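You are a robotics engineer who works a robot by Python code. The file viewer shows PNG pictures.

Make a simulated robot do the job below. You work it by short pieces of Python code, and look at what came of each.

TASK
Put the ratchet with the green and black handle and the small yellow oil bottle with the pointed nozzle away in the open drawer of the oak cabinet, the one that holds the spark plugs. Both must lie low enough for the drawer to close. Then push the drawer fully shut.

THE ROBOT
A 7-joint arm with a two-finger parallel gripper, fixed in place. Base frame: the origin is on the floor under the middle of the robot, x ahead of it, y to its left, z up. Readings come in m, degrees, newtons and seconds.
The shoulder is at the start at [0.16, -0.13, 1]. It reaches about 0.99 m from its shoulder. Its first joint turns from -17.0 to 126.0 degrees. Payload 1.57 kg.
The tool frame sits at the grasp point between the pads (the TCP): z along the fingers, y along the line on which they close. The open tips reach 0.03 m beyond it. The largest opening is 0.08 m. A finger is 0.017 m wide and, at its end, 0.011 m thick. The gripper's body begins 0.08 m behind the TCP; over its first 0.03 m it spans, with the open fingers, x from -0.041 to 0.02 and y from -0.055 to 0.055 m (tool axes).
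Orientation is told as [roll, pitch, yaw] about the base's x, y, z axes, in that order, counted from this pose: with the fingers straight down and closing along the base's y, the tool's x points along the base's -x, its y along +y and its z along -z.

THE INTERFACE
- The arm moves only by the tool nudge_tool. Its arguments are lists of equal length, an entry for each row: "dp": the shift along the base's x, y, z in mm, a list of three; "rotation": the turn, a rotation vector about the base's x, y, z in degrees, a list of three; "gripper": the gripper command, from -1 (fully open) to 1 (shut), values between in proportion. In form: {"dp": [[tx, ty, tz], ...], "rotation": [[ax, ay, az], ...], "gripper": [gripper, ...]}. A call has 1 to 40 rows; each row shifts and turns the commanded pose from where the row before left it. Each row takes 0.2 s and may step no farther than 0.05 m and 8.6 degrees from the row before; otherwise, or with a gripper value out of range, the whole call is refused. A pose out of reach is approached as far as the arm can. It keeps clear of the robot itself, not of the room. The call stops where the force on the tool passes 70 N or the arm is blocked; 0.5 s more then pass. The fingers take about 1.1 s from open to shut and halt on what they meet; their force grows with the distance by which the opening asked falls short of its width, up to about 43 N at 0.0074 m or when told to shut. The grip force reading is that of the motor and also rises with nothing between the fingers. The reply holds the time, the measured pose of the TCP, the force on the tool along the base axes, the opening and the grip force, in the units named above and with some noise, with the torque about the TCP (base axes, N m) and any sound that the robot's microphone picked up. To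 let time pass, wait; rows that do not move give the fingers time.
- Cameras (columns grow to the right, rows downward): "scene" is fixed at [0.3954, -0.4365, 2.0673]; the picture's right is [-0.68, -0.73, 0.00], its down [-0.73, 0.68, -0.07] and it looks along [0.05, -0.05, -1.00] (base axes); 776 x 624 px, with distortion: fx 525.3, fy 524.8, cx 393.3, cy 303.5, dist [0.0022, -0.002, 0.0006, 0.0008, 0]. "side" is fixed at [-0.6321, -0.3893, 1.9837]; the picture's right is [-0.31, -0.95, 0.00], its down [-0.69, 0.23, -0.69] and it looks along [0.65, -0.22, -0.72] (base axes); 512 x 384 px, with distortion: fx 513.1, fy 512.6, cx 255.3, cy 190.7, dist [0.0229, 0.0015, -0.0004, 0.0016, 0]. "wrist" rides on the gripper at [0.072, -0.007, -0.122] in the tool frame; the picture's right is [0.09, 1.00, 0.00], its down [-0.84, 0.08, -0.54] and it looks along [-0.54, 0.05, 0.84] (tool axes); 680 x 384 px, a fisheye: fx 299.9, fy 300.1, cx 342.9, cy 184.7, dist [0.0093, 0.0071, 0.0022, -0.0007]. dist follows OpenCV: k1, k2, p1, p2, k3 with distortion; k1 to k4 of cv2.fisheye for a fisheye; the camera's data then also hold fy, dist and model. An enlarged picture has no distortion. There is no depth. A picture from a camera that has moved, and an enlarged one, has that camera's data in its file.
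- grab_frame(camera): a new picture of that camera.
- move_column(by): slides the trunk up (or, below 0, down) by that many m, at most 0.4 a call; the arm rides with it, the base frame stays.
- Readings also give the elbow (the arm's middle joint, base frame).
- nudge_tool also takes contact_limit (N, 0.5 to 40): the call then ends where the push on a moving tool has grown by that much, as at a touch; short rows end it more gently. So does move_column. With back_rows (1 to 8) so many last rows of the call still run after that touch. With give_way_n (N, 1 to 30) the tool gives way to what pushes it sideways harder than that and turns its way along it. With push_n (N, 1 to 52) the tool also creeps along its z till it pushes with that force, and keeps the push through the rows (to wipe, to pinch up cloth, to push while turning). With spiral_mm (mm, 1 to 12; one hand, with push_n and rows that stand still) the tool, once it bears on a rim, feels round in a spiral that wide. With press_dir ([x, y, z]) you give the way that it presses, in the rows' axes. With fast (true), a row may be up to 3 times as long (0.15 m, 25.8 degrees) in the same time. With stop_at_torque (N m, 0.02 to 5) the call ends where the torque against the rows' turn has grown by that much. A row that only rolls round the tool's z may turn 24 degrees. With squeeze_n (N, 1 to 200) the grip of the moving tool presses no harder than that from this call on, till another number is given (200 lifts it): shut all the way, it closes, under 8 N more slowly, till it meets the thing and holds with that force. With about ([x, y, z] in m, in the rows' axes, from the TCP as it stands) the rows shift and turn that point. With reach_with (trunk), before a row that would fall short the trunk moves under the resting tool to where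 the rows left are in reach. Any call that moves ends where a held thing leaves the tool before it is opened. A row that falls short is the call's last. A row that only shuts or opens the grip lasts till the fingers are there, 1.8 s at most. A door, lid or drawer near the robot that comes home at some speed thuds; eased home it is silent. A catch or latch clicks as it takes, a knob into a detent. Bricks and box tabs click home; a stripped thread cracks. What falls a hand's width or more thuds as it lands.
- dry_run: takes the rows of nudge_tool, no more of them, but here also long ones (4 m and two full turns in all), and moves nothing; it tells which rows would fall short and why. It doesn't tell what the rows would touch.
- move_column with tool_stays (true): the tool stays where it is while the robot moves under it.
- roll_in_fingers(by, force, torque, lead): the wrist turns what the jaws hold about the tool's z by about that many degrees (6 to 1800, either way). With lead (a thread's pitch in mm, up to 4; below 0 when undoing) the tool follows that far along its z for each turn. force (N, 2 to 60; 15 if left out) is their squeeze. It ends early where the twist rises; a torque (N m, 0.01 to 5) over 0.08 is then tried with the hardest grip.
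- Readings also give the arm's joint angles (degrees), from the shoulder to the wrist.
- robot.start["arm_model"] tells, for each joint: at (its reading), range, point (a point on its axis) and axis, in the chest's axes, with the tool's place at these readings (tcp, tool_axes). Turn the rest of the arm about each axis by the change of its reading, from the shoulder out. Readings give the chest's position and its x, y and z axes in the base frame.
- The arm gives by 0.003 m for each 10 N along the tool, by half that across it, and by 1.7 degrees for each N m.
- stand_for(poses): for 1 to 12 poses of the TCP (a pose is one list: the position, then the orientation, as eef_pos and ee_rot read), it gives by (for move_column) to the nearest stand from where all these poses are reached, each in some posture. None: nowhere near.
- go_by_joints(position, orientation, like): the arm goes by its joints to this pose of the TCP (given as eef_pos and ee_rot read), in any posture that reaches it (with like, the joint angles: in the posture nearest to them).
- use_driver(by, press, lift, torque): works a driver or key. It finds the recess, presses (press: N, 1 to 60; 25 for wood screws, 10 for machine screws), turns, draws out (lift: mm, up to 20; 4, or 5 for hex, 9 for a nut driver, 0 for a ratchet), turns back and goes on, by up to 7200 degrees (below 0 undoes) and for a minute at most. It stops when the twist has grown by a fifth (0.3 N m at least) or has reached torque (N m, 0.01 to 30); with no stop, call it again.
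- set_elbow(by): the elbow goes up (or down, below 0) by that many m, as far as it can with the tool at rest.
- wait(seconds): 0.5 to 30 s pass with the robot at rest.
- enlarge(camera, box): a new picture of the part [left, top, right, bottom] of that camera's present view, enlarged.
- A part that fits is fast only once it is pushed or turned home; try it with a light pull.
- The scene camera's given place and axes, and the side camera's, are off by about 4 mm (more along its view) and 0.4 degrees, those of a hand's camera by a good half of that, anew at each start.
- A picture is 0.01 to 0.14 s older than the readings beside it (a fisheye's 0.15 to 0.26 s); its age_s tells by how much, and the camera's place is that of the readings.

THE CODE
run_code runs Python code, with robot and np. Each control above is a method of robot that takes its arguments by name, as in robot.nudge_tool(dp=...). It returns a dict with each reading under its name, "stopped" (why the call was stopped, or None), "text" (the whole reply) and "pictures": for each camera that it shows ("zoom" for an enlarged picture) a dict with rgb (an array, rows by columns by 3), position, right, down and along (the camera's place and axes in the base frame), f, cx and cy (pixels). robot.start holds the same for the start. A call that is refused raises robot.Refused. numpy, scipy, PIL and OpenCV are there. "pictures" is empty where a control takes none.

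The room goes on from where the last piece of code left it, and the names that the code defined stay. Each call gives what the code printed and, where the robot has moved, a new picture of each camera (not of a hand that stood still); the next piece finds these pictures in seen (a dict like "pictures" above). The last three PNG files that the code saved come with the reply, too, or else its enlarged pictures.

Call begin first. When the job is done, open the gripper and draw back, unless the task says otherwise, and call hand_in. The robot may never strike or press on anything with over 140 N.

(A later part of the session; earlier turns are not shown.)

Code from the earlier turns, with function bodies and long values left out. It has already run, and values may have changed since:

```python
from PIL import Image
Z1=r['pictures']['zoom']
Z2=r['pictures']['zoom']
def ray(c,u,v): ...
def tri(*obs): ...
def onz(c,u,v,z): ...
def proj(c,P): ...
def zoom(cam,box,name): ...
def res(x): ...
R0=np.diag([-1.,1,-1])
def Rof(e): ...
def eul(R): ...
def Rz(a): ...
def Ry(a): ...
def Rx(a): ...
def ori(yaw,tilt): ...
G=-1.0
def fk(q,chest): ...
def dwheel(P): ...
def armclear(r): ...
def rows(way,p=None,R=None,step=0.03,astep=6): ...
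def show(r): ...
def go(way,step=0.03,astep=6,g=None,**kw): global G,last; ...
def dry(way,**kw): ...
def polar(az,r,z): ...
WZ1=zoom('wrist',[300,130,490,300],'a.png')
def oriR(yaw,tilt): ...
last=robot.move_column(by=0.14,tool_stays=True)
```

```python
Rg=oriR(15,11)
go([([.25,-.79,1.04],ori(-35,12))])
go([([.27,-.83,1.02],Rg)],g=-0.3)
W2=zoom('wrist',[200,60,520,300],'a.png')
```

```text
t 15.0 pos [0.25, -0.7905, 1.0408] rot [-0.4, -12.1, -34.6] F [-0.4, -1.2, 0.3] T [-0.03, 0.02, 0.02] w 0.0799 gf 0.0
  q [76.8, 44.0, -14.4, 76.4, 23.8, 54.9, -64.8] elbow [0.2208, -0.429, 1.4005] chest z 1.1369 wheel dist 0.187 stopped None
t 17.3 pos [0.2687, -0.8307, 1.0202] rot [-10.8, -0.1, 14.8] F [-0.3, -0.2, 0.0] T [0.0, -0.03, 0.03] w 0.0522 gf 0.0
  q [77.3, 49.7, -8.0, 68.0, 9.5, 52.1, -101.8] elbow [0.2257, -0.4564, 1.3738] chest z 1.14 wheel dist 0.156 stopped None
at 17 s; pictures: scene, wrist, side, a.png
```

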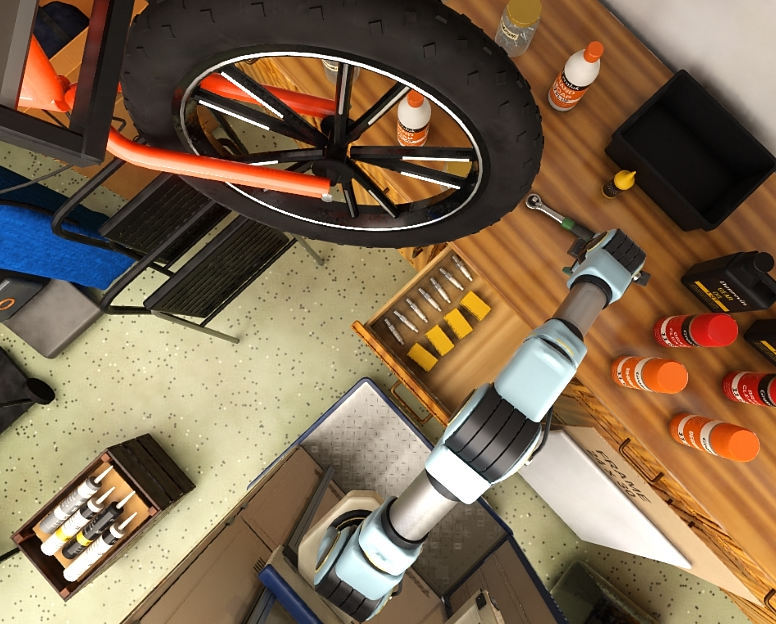

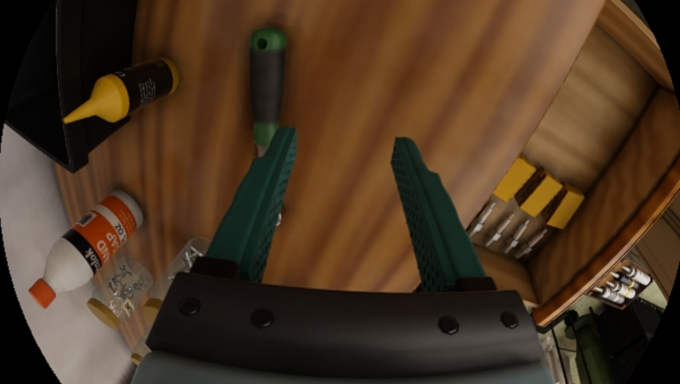

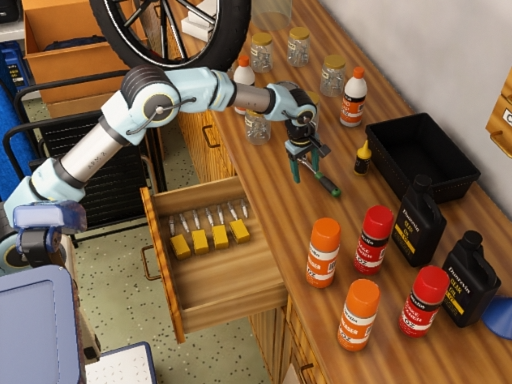

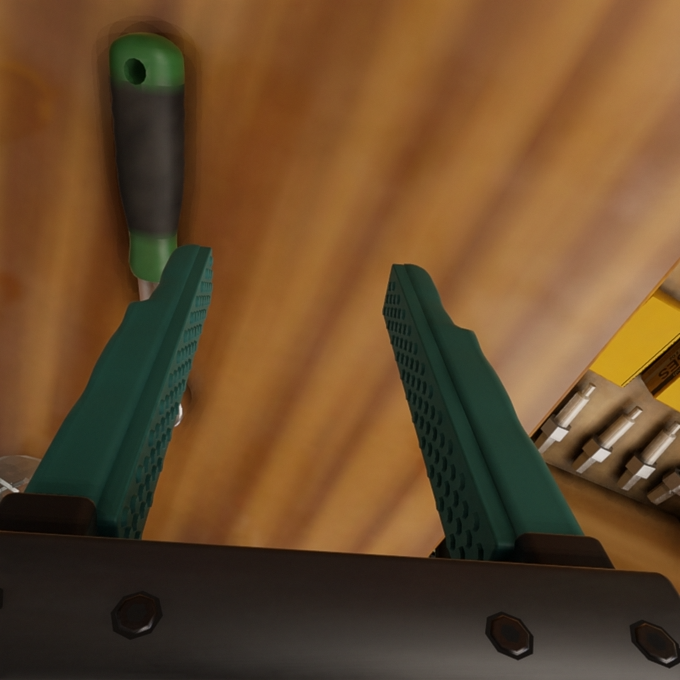

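```python
W2f=seen['wrist']
WB=zoom('wrist',[50,20,210,180],'a.png')
print('hole',tri((WZ1,102,202),(W2,135,71)))
print('nozzle',tri((WZ1,203,582),(W2f,64,121)), tri((Z1,592,138),(W2f,64,121)))
for z in (.915,.92,.925):
    a=onz(W2,147,60,z);b=onz(W2,154,240,z);print(z,a,b,np.degrees(np.arctan2(*(b-a)[[1,0]])),'w',np.linalg.norm(onz(W2,115,130,z)-onz(W2,185,130,z)))
    a=onz(WZ1,100,181,z);b=onz(WZ1,300,176,z);print('   ',a,b,np.degrees(np.arctan2(*(b-a)[[1,0]])),'h',np.linalg.norm(onz(WZ1,200,146,z)-onz(WZ1,200,213,z)), onz(WZ1,275,177,z),onz(WZ1,337,177,z),onz(WZ1,590,160,z))
```

```text
hole (array([ 0.2502, -0.9278,  0.9204]), [0.0019, 0.0019])
nozzle (array([ 0.3204, -1.0492,  1.0196]), [0.0003, 0.0003]) (array([ 0.3123, -1.03  ,  1.0285]), [0.003, 0.003])
0.915 [ 0.2439 -0.9255  0.915 ] [ 0.3169 -0.9073  0.915 ] 13.9505062659485 w 0.0315706526434651
    [ 0.25   -0.9227  0.915 ] [ 0.3263 -0.9033  0.915 ] 14.246391994389327 h 0.03729225749349083 [ 0.3169 -0.9059  0.915 ] [ 0.3405 -0.9008  0.915 ] [ 0.4313 -0.8718  0.915 ]
0.92 [ 0.2428 -0.9234  0.92  ] [ 0.3142 -0.9057  0.92  ] 13.950506265948498 w 0.030872804441796995
    [ 0.2494 -0.9177  0.92  ] [ 0.3243 -0.8987  0.92  ] 14.246391994389205 h 0.036595205951556485 [ 0.3151 -0.9012  0.92  ] [ 0.3383 -0.8962  0.92  ] [ 0.4274 -0.8678  0.92  ]
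0.925 [ 0.2417 -0.9214  0.925 ] [ 0.3115 -0.9041  0.925 ] 13.950506265948587 w 0.030174956240128913
    [ 0.2489 -0.9127  0.925 ] [ 0.3224 -0.8941  0.925 ] 14.246391994389251 h 0.03589815440962213 [ 0.3134 -0.8966  0.925 ] [ 0.3361 -0.8916  0.925 ] [ 0.4235 -0.8637  0.925 ]
at 17 s; pictures: a.png
```

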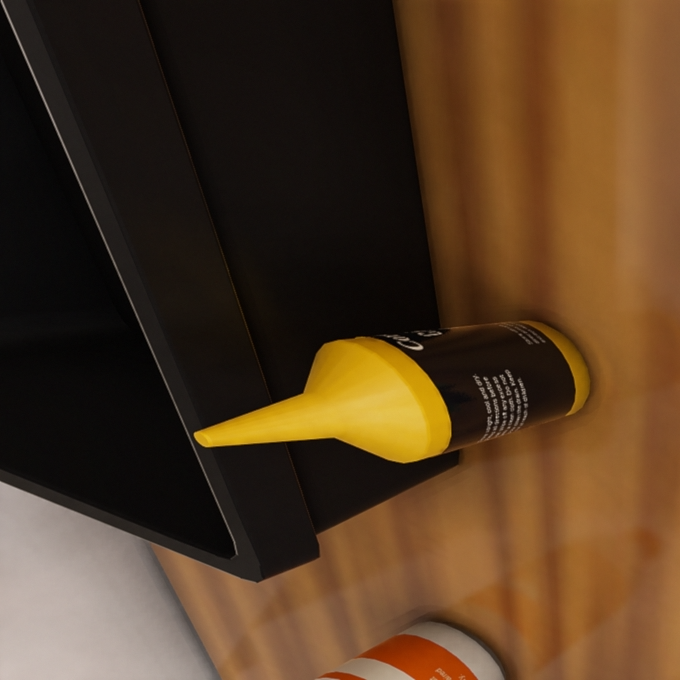

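```python
Rg=oriR(14,10)
ph=np.array([.310,-.909,.913])
go([(ph-Rg[:,2]*.075,Rg)],step=0.02)
W3=zoom('wrist',[220,30,470,280],'a.png')
Z9=zoom('side',[270,110,380,215],'b.png')
```

```text
t 18.8 pos [0.3095, -0.8955, 0.9869] rot [-9.8, 0.4, 14.2] F [-0.1, -0.5, 0.0] T [0.06, -0.02, 0.03] w 0.0522 gf 0.1
  q [76.5, 66.7, -8.3, 38.5, 8.7, 65.3, -96.3] elbow [0.2449, -0.5075, 1.2662] chest z 1.1399 wheel dist 0.140 stopped None
at 19 s; pictures: scene, wrist, side, a.png, b.png
```

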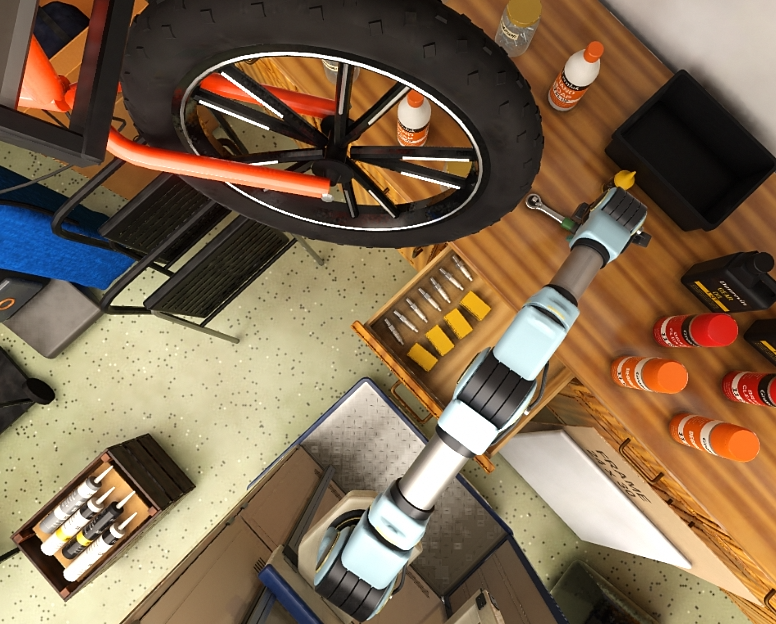

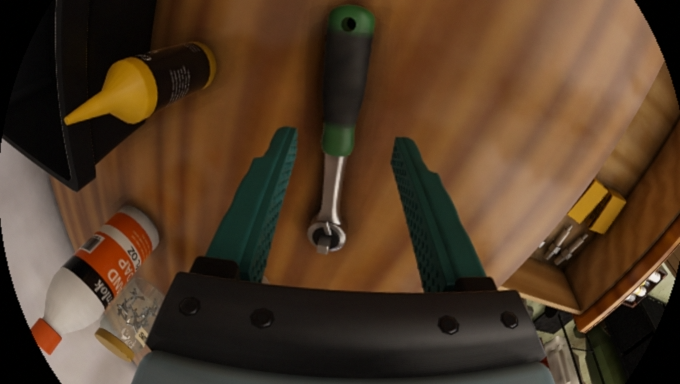

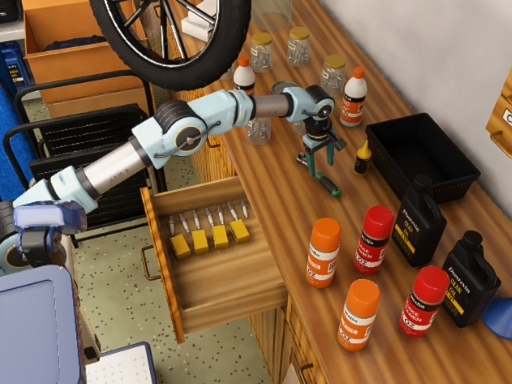

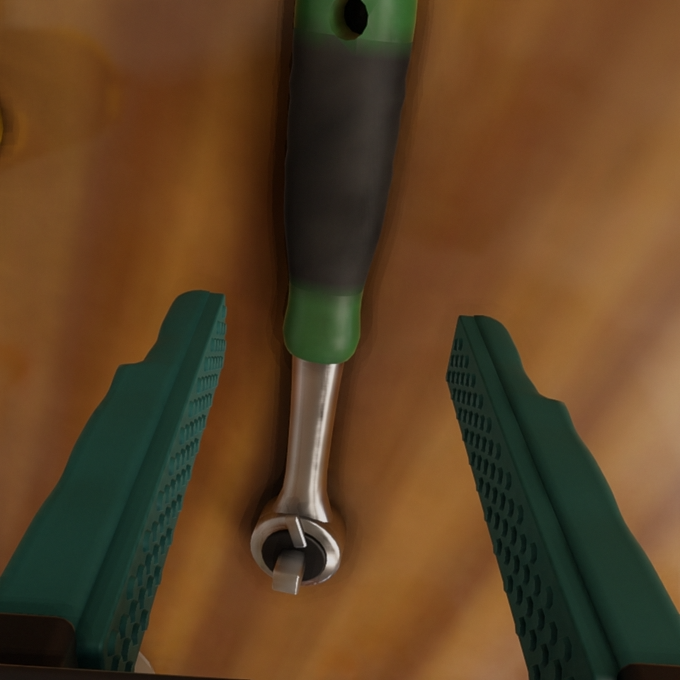

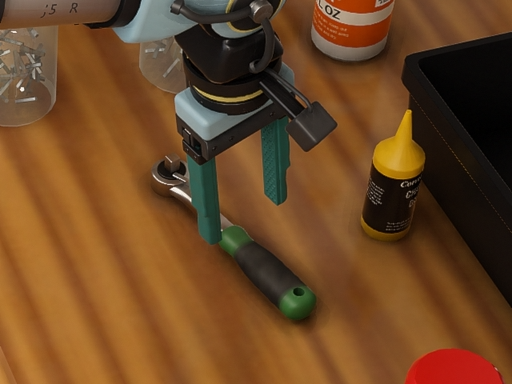

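```python
W3f=seen['wrist']
WB2=zoom('wrist',[50,20,230,200],'a.png')
print('hole',tri((W3,351,17),(W2,135,71)),tri((W3,351,17),(W2,135,71),(WZ1,102,202)))
print('nozzle',tri((W3f,65,122),(W2f,64,121)),tri((W3f,65,122),(WB,199,438),(Z1,592,138),(Z2,354,112)))
p=np.array(last['eef_pos']);R=Rof(last['ee_rot'])
for z in (.91,.915,.92):
    for uv in ((348,120),(326,288),(320,355),(296,548)):
        P=onz(W3,*uv,z);print(z,uv,P,R.T@(P-p))
    print('w',np.linalg.norm(onz(W3,288,150,z)-onz(W3,398,150,z)),np.linalg.norm(onz(W3,289,288,z)-onz(W3,363,292,z)))
print(proj(W3,[p+R@[0.0085,s*.026,.03] for s in(-1,1)]))
```

```text
hole (array([ 0.2468, -0.9231,  0.9292]), [0.0008, 0.0008]) (array([ 0.2489, -0.9242,  0.9248]), [0.0014, 0.002, 0.0027])
nozzle (array([ 0.3325, -1.0684,  1.0087]), [0.0007, 0.0007]) (array([ 0.3126, -1.0311,  1.0299]), [0.0008, 0.0028, 0.0043, 0.0035])
0.91 (348, 120) [ 0.2712 -0.9178  0.91  ] [0.042  0.0011 0.0781]
0.91 (326, 288) [ 0.3177 -0.9079  0.91  ] [-0.0054 -0.0007  0.0781]
0.91 (320, 355) [ 0.3396 -0.9023  0.91  ] [-0.028  -0.0007  0.078 ]
0.91 (296, 548) [ 0.4208 -0.8842  0.91  ] [-0.1112 -0.0031  0.0778]
w 0.03028665221250371 0.022787580629039787
0.915 (348, 120) [ 0.2703 -0.9173  0.915 ] [0.0428 0.0009 0.0731]
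0.915 (326, 288) [ 0.3156 -0.9076  0.915 ] [-0.0034 -0.0008  0.0731]
0.915 (320, 355) [ 0.3369 -0.9022  0.915 ] [-0.0255 -0.0008  0.0729]
0.915 (296, 548) [ 0.4161 -0.8845  0.915 ] [-0.1065 -0.0032  0.0728]
w 0.02952453212663287 0.022214163904604994
0.92 (348, 120) [ 0.2694 -0.9168  0.92  ] [0.0436 0.0008 0.0681]
0.92 (326, 288) [ 0.3135 -0.9074  0.92  ] [-0.0014 -0.0009  0.068 ]
0.92 (320, 355) [ 0.3343 -0.9021  0.92  ] [-0.0229 -0.0009  0.0679]
0.92 (296, 548) [ 0.4114 -0.8849  0.92  ] [-0.1019 -0.0033  0.0677]
w 0.028762412040762173 0.02164074718017018
[[220.3693 299.4934]
 [441.8397 318.599 ]]
at 19 s; pictures: a.png
```

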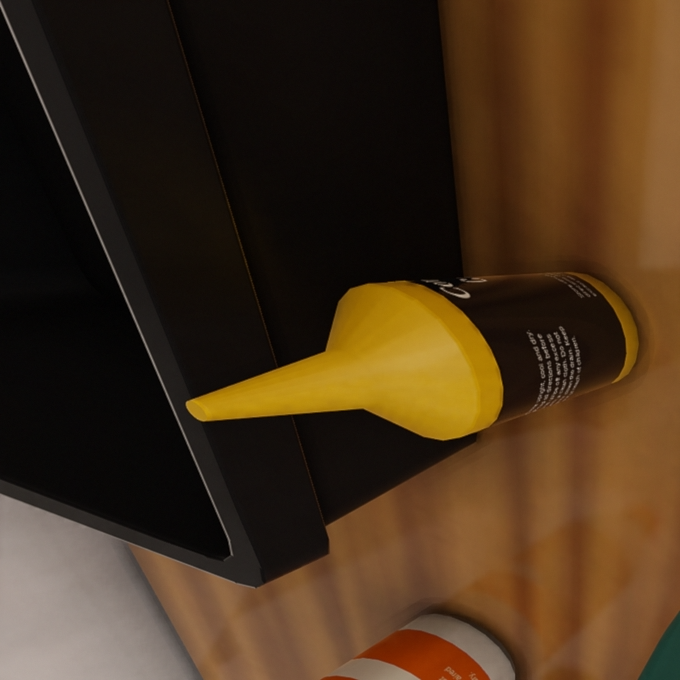

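```python
ph=np.array([.314,-.9105,.915])
go([(ph-Rg[:,2]*.05,Rg)],g=-0.1,step=0.01)
go([(ph-Rg[:,2]*.012,Rg)],step=0.003,contact_limit=4)
W4=zoom('wrist',[220,30,470,280],'a.png')
Z9=zoom('side',[270,110,380,215],'b.png')
```

```text
t 19.7 pos [0.3117, -0.9004, 0.9652] rot [-9.9, -0.5, 13.8] F [-0.7, 0.5, -0.9] T [0.04, 0.01, 0.01] w 0.044 gf 0.1
  q [77.0, 69.9, -7.8, 35.5, 9.1, 65.1, -95.8] elbow [0.2434, -0.5116, 1.2422] chest z 1.1399 wheel dist 0.147 stopped None
t 22.7 pos [0.3108, -0.9088, 0.9358] rot [-10.2, 0.1, 13.7] F [-0.1, -0.2, 2.1] T [0.04, -0.01, 0.0] w 0.044 gf 0.0
  q [77.2, 74.1, -7.8, 31.2, 8.8, 64.9, -95.4] elbow [0.2402, -0.5187, 1.2105] chest z 1.1399 wheel dist 0.156 stopped stopped in row 13: the force on the tool changed by as much as was asked; the commanded pose now lies on the row's line, as far along as the tool got
at 23 s; pictures: scene, wrist, side, a.png, b.png
```

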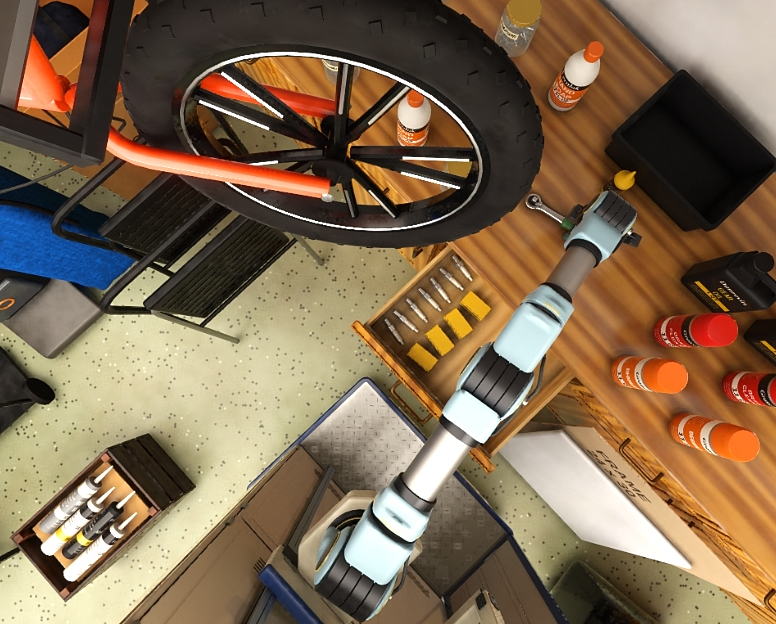

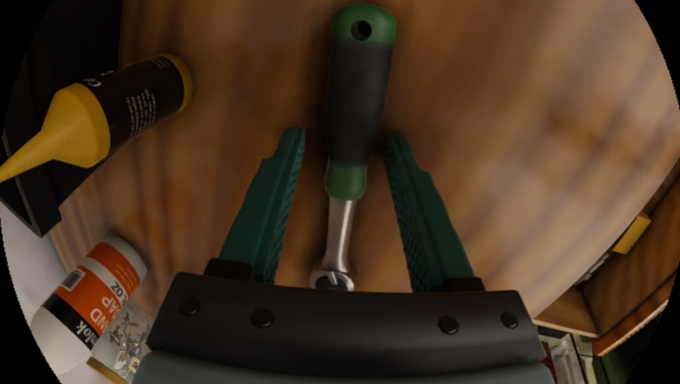

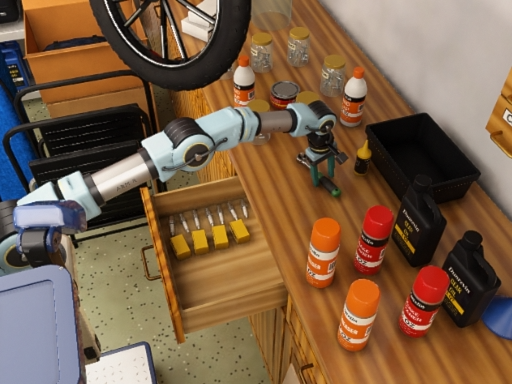

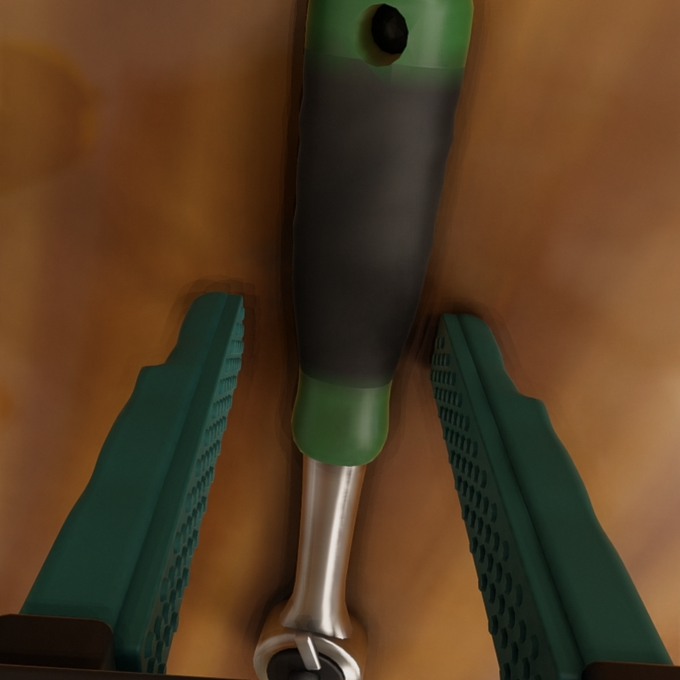

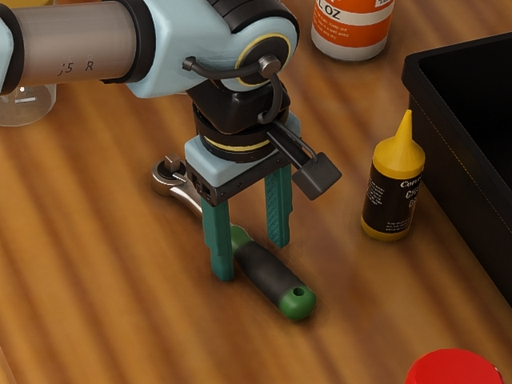

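```python
def grip(g,n=3,**kw):
    global last,G
    G=g;last=robot.nudge_tool(dp=[[0,0,0]]*n,rotation=[[0,0,0]]*n,gripper=[g]*n,**kw);show(last);return last
def rel(d,**kw):
    return go([(np.array(last['eef_pos'])+np.array(d),None)],**kw)
rel([.002,.0015,.001])
grip(1,squeeze_n=40)
rel([-.002,.008,.03],step=0.006)
last=robot.wait(seconds=1);show(last)
W5=zoom('wrist',[220,30,470,280],'a.png')
Z9=zoom('side',[270,110,380,215],'b.png')
```

```text
t 23.2 pos [0.3129, -0.9077, 0.9355] rot [-10.2, 0.1, 13.7] F [-0.6, 1.0, -0.1] T [-0.01, 0.03, 0.04] w 0.044 gf 0.1
  q [76.9, 73.6, -7.8, 32.2, 8.7, 64.3, -95.3] elbow [0.2414, -0.519, 1.2161] chest z 1.1399 wheel dist 0.153 stopped None
t 24.4 pos [0.3124, -0.9074, 0.9352] rot [-10.3, -0.1, 13.8] F [-0.5, 1.0, 1.0] T [0.05, -0.01, 0.07] w 0.0253 gf 43.4
  q [77.0, 73.1, -7.6, 33.4, 8.9, 63.5, -95.6] elbow [0.245, -0.5162, 1.2183] chest z 1.1399 wheel dist 0.154 stopped None
t 25.9 pos [0.3121, -0.9013, 0.9667] rot [-10.5, -0.2, 13.7] F [-0.3, -0.5, -0.8] T [0.04, -0.04, 0.06] w 0.025 gf 43.3
  q [76.8, 68.8, -7.6, 37.3, 8.6, 63.7, -95.8] elbow [0.2447, -0.5102, 1.2494] chest z 1.1399 wheel dist 0.145 stopped None
t 26.9 pos [0.312, -0.9013, 0.9665] rot [-10.5, -0.3, 13.7] F [0.7, 1.4, -0.9] T [0.01, 0.0, 0.01] w 0.025 gf 43.1
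  q [76.9, 68.9, -7.5, 37.3, 8.7, 63.7, -95.8] elbow [0.247, -0.5114, 1.2515] chest z 1.1399 wheel dist 0.146 stopped None
at 27 s; pictures: scene, wrist, side, a.png, b.png
```

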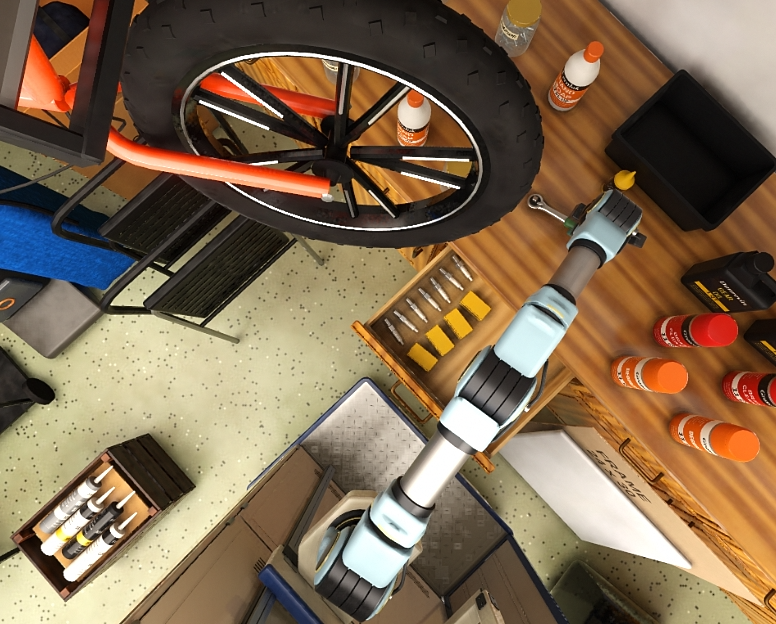

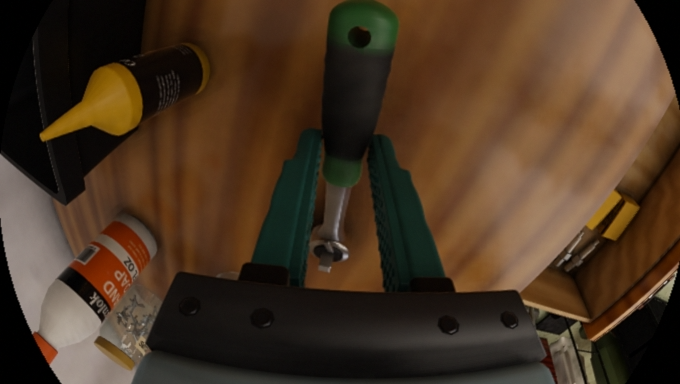

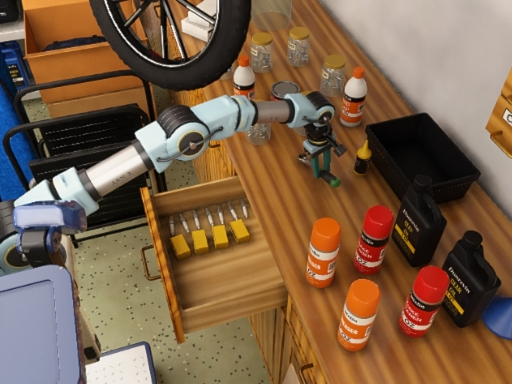

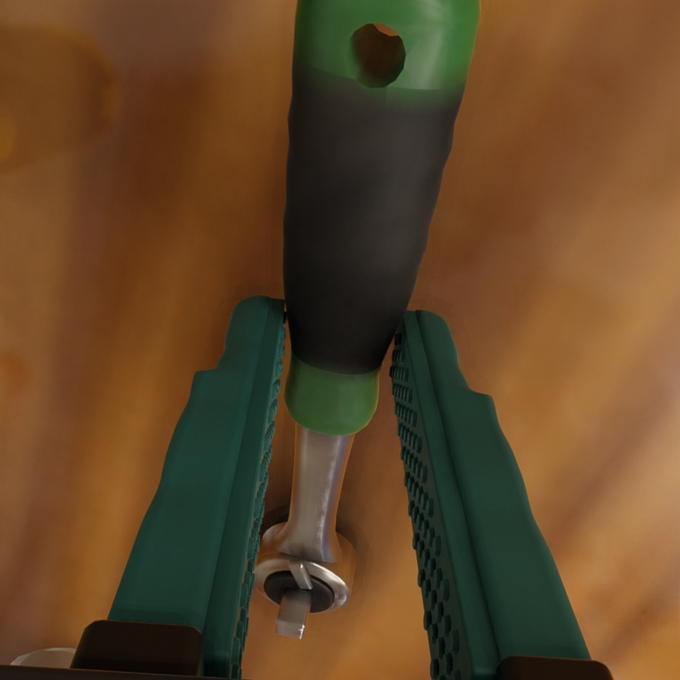

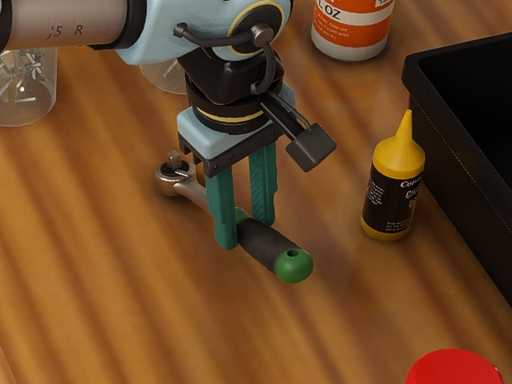

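```python
last=robot.wait(seconds=4);show(last);print(last['text'])
p=np.array(last['eef_pos'])
go([([p[0]-.002,p[1]+.004,.944],Rg)],step=0.005)
go([([.265,-.82,.943],Rg)],step=0.008)
go([([.265,-.82,.932],Rg)],step=0.002,contact_limit=3)
grip(-0.1)
rel([0,.008,.05],step=0.01)
last=robot.wait(seconds=4);show(last)
```

```text
t 30.9 pos [0.312, -0.9014, 0.9665] rot [-10.5, -0.2, 13.7] F [-0.6, -0.1, -0.3] T [0.0, -0.03, 0.02] w 0.025 gf 42.9
  q [76.8, 68.9, -7.5, 37.3, 8.6, 63.7, -95.8] elbow [0.247, -0.5114, 1.2515] chest z 1.1399 wheel dist 0.145 stopped None
time: 30.9
eef_pos: [0.312, -0.9014, 0.9665]
ee_rot: [-10.5, -0.2, 13.7]
ft_force: [-0.6, -0.1, -0.3]
mean force: [-0.04, -0.02, -1.18]
wrist_torque: [0.0, -0.03, 0.02]
grip_width: 0.025
grasp_force: 42.9
joint angles: [76.8, 68.9, -7.5, 37.3, 8.6, 63.7, -95.8]
elbow: [0.247, -0.5114, 1.2515]
trunk travel left (down, up): [-0.715, 0.075]
chest position: [0.1597, -0.0024, 1.1399]
chest axes: [[1.0, 0.0, -0.0003], [0.0, 1.0, 0.0008], [0.0003, -0.0008, 1.0]]
t 32.3 pos [0.3103, -0.8953, 0.9443] rot [-10.0, -0.2, 14.1] F [0.9, -0.8, -0.4] T [0.0, -0.12, -0.08] w 0.024 gf 42.6
  q [76.8, 69.1, -7.2, 40.5, 8.6, 60.6, -96.3] elbow [0.2444, -0.5121, 1.2491] chest z 1.1399 wheel dist 0.148 stopped None
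t 35.0 pos [0.2664, -0.8206, 0.943] rot [-9.7, 0.3, 14.3] F [0.2, 0.2, -1.0] T [0.0, -0.02, -0.01] w 0.0242 gf 42.8
  q [78.1, 54.3, -6.2, 72.0, 8.2, 44.4, -101.0] elbow [0.2265, -0.4735, 1.342] chest z 1.1399 wheel dist 0.166 stopped None
t 36.6 pos [0.2644, -0.8212, 0.9362] rot [-10.0, 0.4, 13.9] F [1.1, -0.1, 0.1] T [-0.02, 0.04, -0.01] w 0.0242 gf 43.1
  q [78.1, 54.5, -6.2, 72.7, 8.2, 43.2, -100.8] elbow [0.2304, -0.472, 1.3418] chest z 1.1399 wheel dist 0.167 stopped stopped in row 6: the force on the tool changed by as much as was asked; the commanded pose now lies on the row's line, as far along as the tool got
t 37.5 pos [0.2638, -0.8205, 0.9361] rot [-9.9, 0.4, 13.9] F [0.3, 0.2, -0.4] T [0.01, 0.02, -0.01] w 0.0439 gf 0.2
  q [78.2, 54.5, -6.2, 72.7, 8.2, 43.2, -100.8] elbow [0.2304, -0.472, 1.3418] chest z 1.1399 wheel dist 0.168 stopped None
t 39.1 pos [0.2632, -0.812, 0.9883] rot [-10.0, 0.4, 13.9] F [0.6, -0.5, 0.7] T [-0.03, -0.01, 0.0] w 0.0439 gf 0.1
  q [78.0, 49.4, -6.4, 73.9, 7.4, 47.0, -100.3] elbow [0.2242, -0.4568, 1.3749] chest z 1.1399 wheel dist 0.162 stopped None
t 43.1 pos [0.2633, -0.812, 0.9878] rot [-9.9, 0.4, 13.9] F [0.2, -0.1, 0.3] T [-0.03, -0.02, 0.03] w 0.0439 gf 0.0
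  q [78.0, 49.5, -6.4, 73.9, 7.5, 47.0, -100.3] elbow [0.2242, -0.4568, 1.3749] chest z 1.1399 wheel dist 0.163 stopped None
at 43 s; pictures: scene, wrist, side
```

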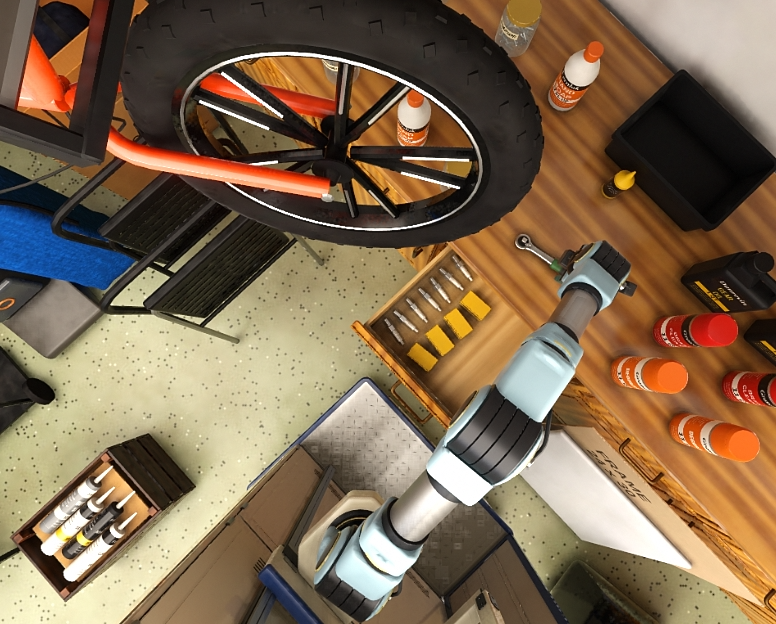

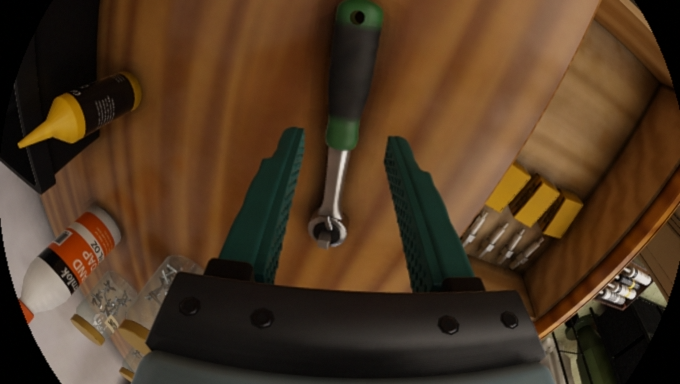

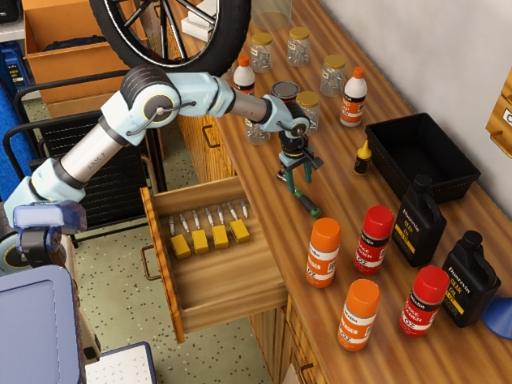

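```python
print([l for l in last['text'].split('\n') if 'mean' in l])
c=seen['wrist']
a=onz(c,353,60,.915);b=onz(c,341,146,.914);h=onz(c,328,230,.916);s1=onz(c,338,160,.913);s2=onz(c,333,200,.912)
print(a,b,h,s1,s2,np.degrees(np.arctan2(*(h-a)[[1,0]])))
yaw=np.degrees(np.arctan2(*(h-a)[[1,0]]));u=np.array([np.cos(np.radians(yaw)),np.sin(np.radians(yaw)),0])
pg=b+u*.012;Rg=ori(yaw,0)
go([([pg[0],pg[1],.975],Rg)],step=0.01,g=-0.1)
W6=zoom('wrist',[220,30,470,280],'a.png')
```

```text
['mean force: [-0.09, -0.05, 0.0]']
[ 0.2258 -0.8328  0.915 ] [ 0.2873 -0.8199  0.914 ] [ 0.3652 -0.8045  0.916 ] [ 0.2995 -0.8182  0.913 ] [ 0.3362 -0.8103  0.912 ] 11.470757718466512
t 44.4 pos [0.301, -0.819, 0.9735] rot [0.0, -0.2, 11.4] F [0.1, 0.5, 0.2] T [-0.01, -0.02, 0.01] w 0.0439 gf 0.0
  q [75.3, 58.4, -7.2, 57.5, 7.0, 64.5, -93.5] elbow [0.2493, -0.4846, 1.3167] chest z 1.1399 wheel dist 0.133 stopped None
at 44 s; pictures: scene, wrist, side, a.png
```

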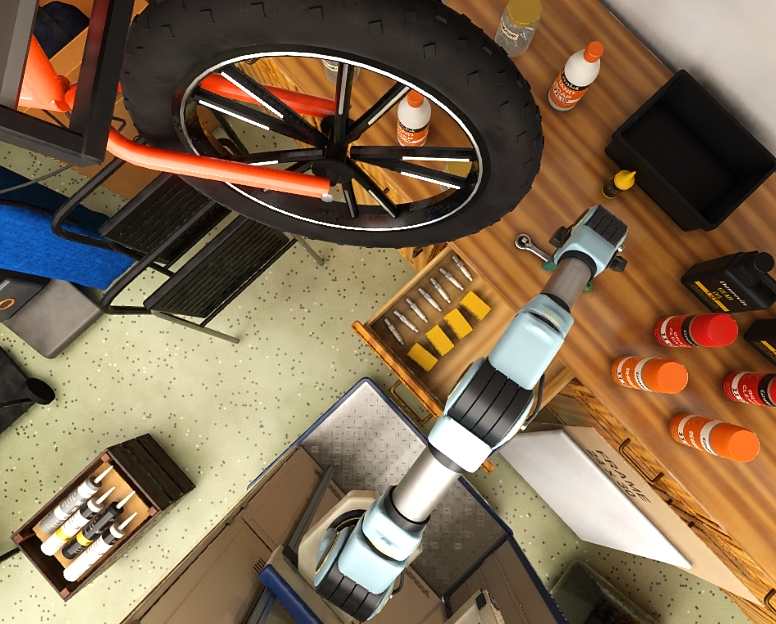

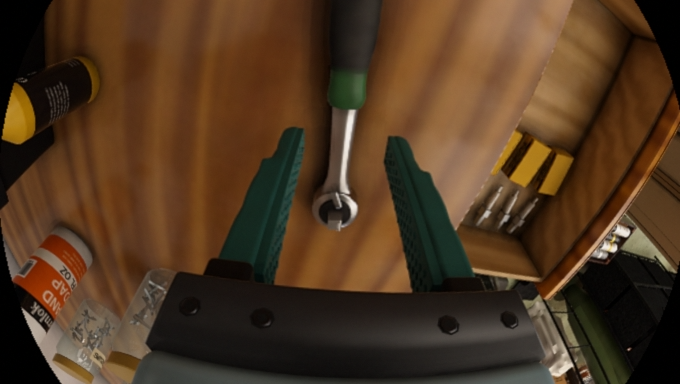

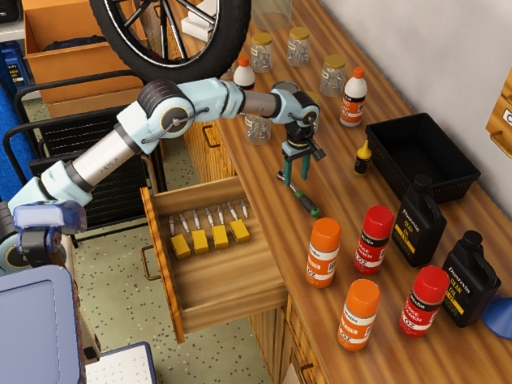

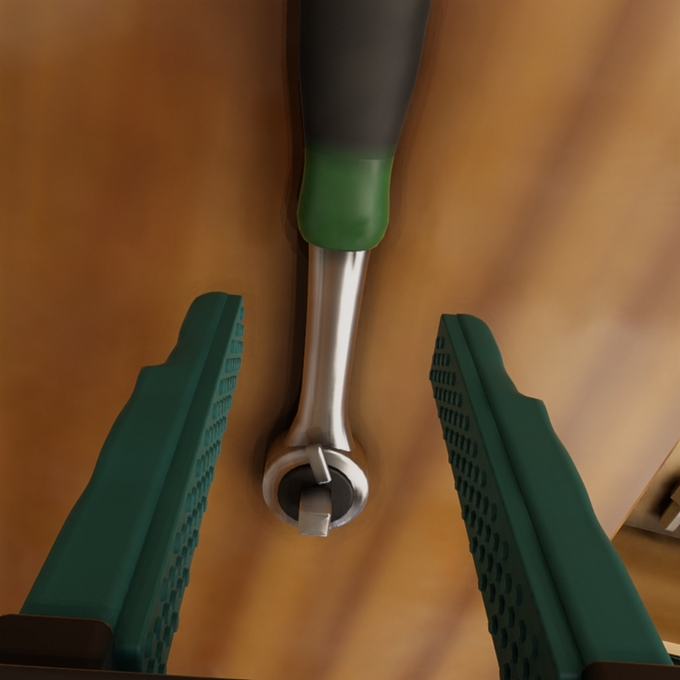

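```python
p=np.array(last['eef_pos'])
go([([pg[0]+.001,pg[1]-.001,.933],Rg)],step=0.004,contact_limit=4)
W6=zoom('wrist',[220,30,470,280],'a.png')
Z9=zoom('side',[250,130,350,230],'b.png')
```

```text
t 46.9 pos [0.2982, -0.8192, 0.9321] rot [0.0, -0.2, 11.4] F [0.2, -0.2, 0.8] T [0.02, 0.01, 0.0] w 0.0439 gf 0.0
  q [75.6, 61.3, -6.7, 58.4, 7.1, 60.6, -93.7] elbow [0.2487, -0.4909, 1.3013] chest z 1.1399 wheel dist 0.140 stopped None
at 47 s; pictures: scene, wrist, side, a.png, b.png
```

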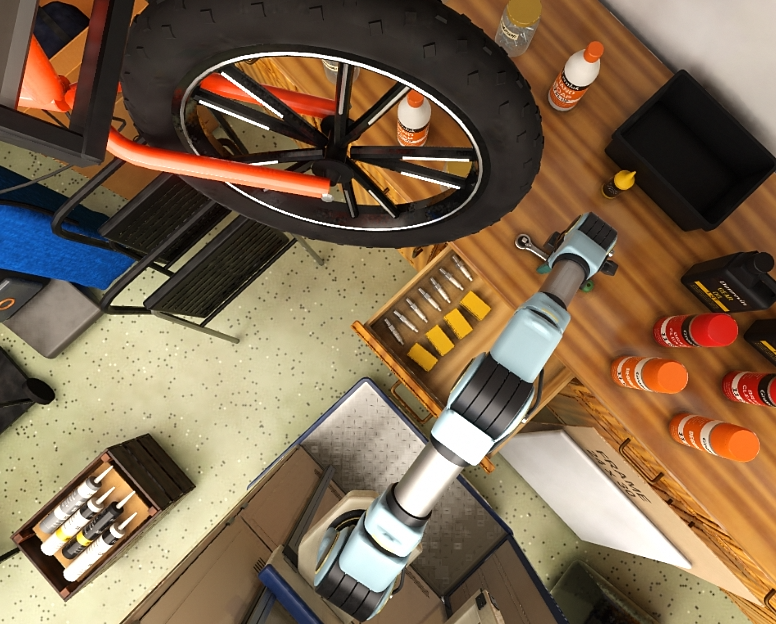

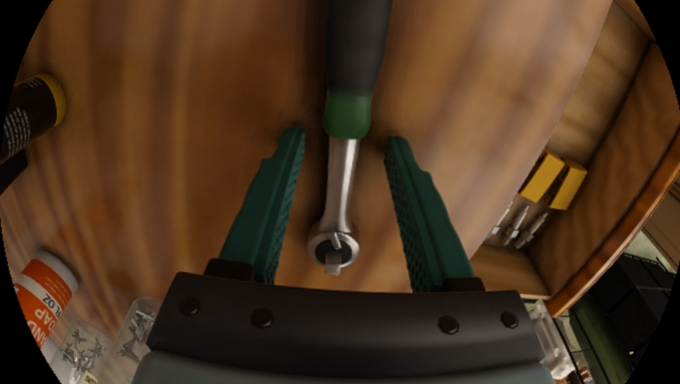

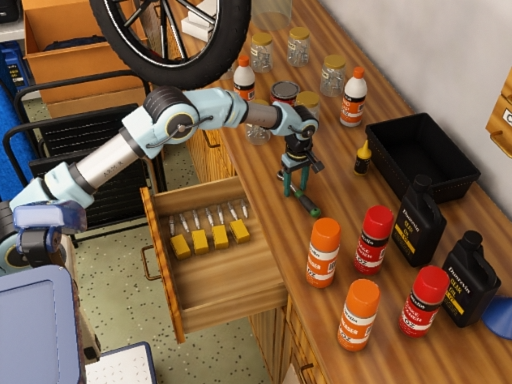

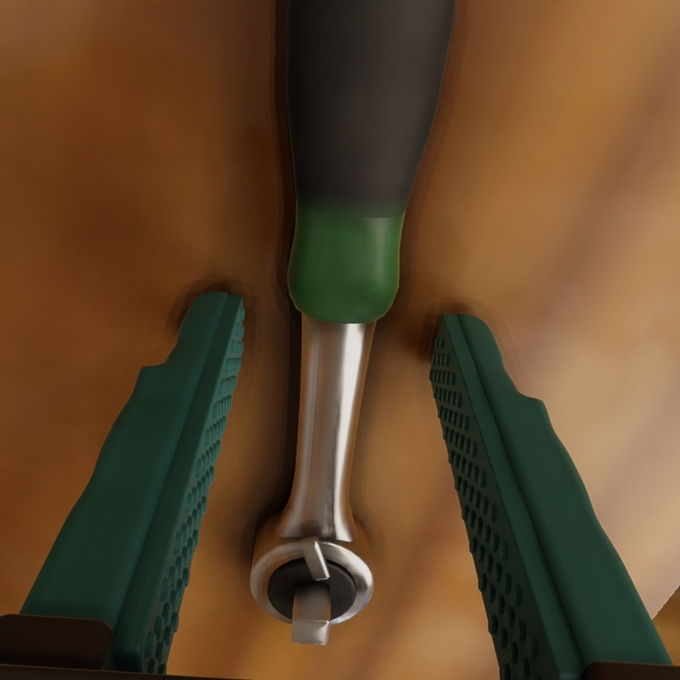

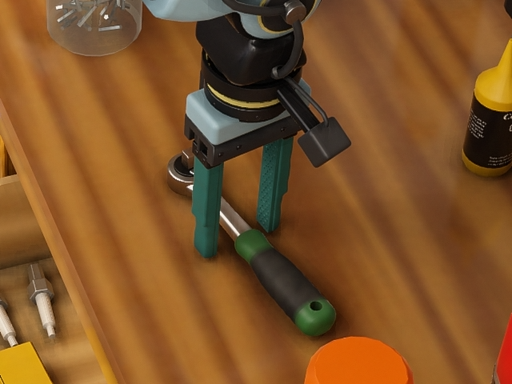

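```python
def mean(s=3):
    global last
    last=robot.wait(seconds=s);print([l for l in last['text'].split('\n') if 'mean' in l],last['wrist_torque'],last['grip_width'],last['eef_pos'])
grip(1,squeeze_n=200)
rel([0,0,.03],step=0.005)
mean()
W6=zoom('wrist',[220,30,470,280],'a.png')
Z9=zoom('side',[250,130,350,230],'b.png')
```

```text
t 48.3 pos [0.2981, -0.8189, 0.932] rot [-0.2, 0.2, 11.4] F [-0.3, 0.2, 0.0] T [-0.06, -0.03, -0.04] w 0.0158 gf 43.1
  q [75.4, 61.1, -7.0, 58.9, 6.9, 60.1, -93.5] elbow [0.2485, -0.4916, 1.2994] chest z 1.1399 wheel dist 0.140 stopped None
t 50.0 pos [0.2996, -0.8184, 0.9621] rot [-0.2, 0.3, 11.4] F [0.8, 0.1, -2.6] T [-0.01, 0.06, 0.03] w 0.0158 gf 43.2
  q [75.4, 58.9, -7.0, 58.3, 6.5, 62.9, -93.3] elbow [0.2478, -0.4827, 1.3137] chest z 1.1399 wheel dist 0.135 stopped None
['mean force: [0.02, 0.06, -2.33]'] [-0.01, 0.09, 0.0] 0.0158 [0.2995, -0.8185, 0.9619]
at 53 s; pictures: scene, wrist, side, a.png, b.png
```

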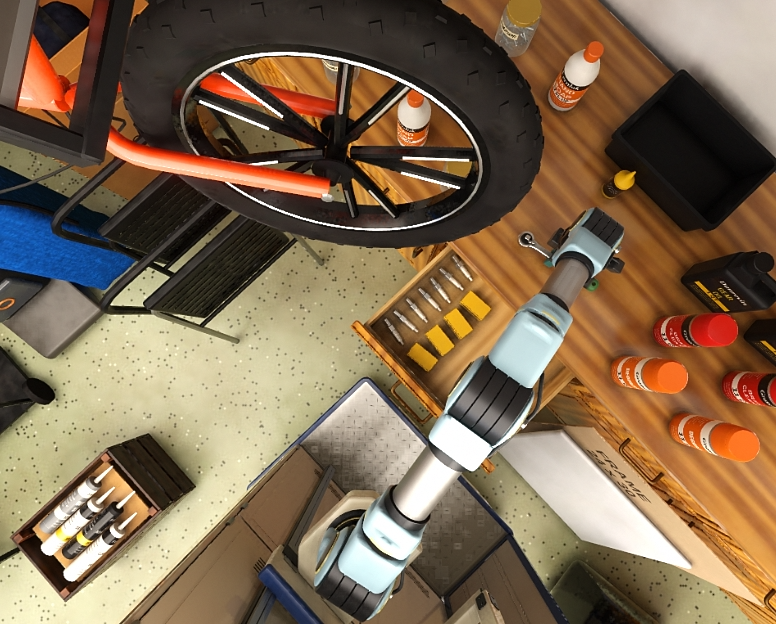

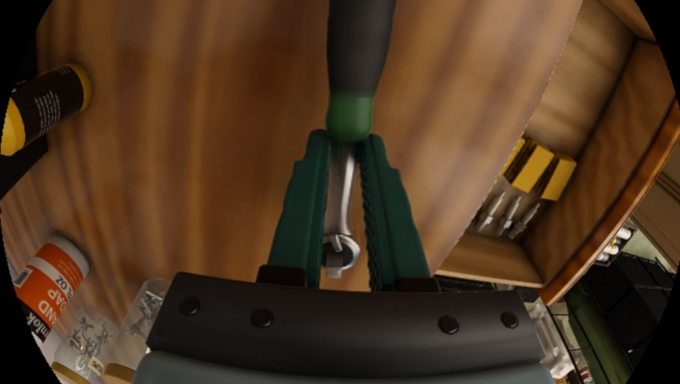

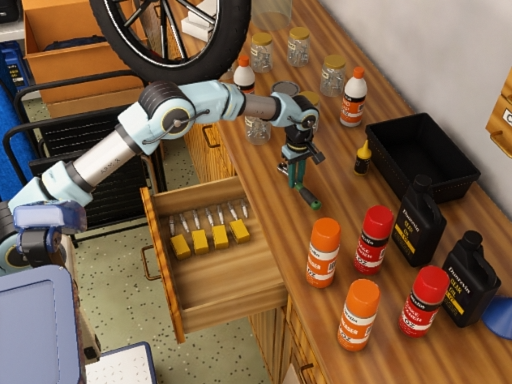

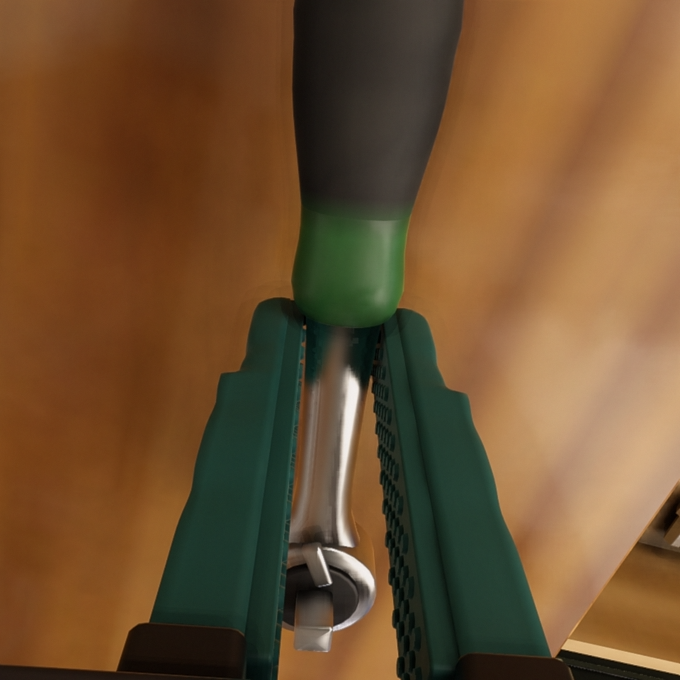

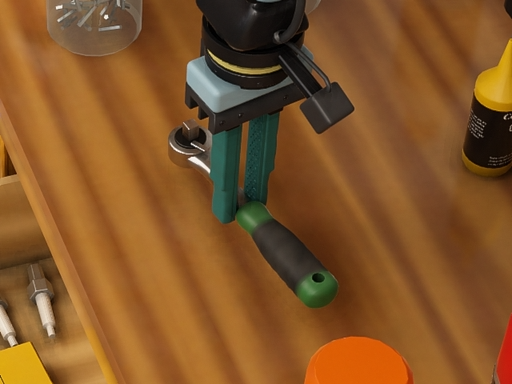

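```python
go([([.26,-.74,.965],ori(-35,0))],step=0.015,astep=4)
go([([.23,-.575,.955],ori(-90,0))],step=0.015,astep=4)
mean(1)
W7=robot.grab_frame(camera='wrist')['pictures']['wrist']
Image.fromarray(W7['rgb']).resize((1360,768),Image.LANCZOS).save('a.png')
Z9=zoom('side',[120,140,320,360],'b.png')
```

```text
t 55.8 pos [0.2577, -0.7403, 0.9674] rot [0.1, -0.5, -35.0] F [-0.3, -0.3, -2.1] T [0.04, 0.02, -0.01] w 0.0158 gf 42.8
  q [69.7, 47.4, -18.0, 83.7, 17.3, 51.4, -58.0] elbow [0.2613, -0.435, 1.3851] chest z 1.1394 wheel dist 0.151 stopped None
t 59.1 pos [0.2315, -0.5745, 0.9536] rot [0.0, 0.2, -90.0] F [-0.6, 0.6, -2.5] T [0.03, -0.02, -0.01] w 0.0158 gf 42.8
  q [56.6, 33.8, -30.3, 119.4, 29.8, 34.5, -17.8] elbow [0.2837, -0.3513, 1.4568] chest z 1.1394 wheel dist 0.205 stopped None
['mean force: [-0.16, 0.02, -2.17]'] [0.07, 0.02, 0.0] 0.0158 [0.2312, -0.5743, 0.9536]
at 60 s; pictures: scene, wrist, side, a.png, b.png
```

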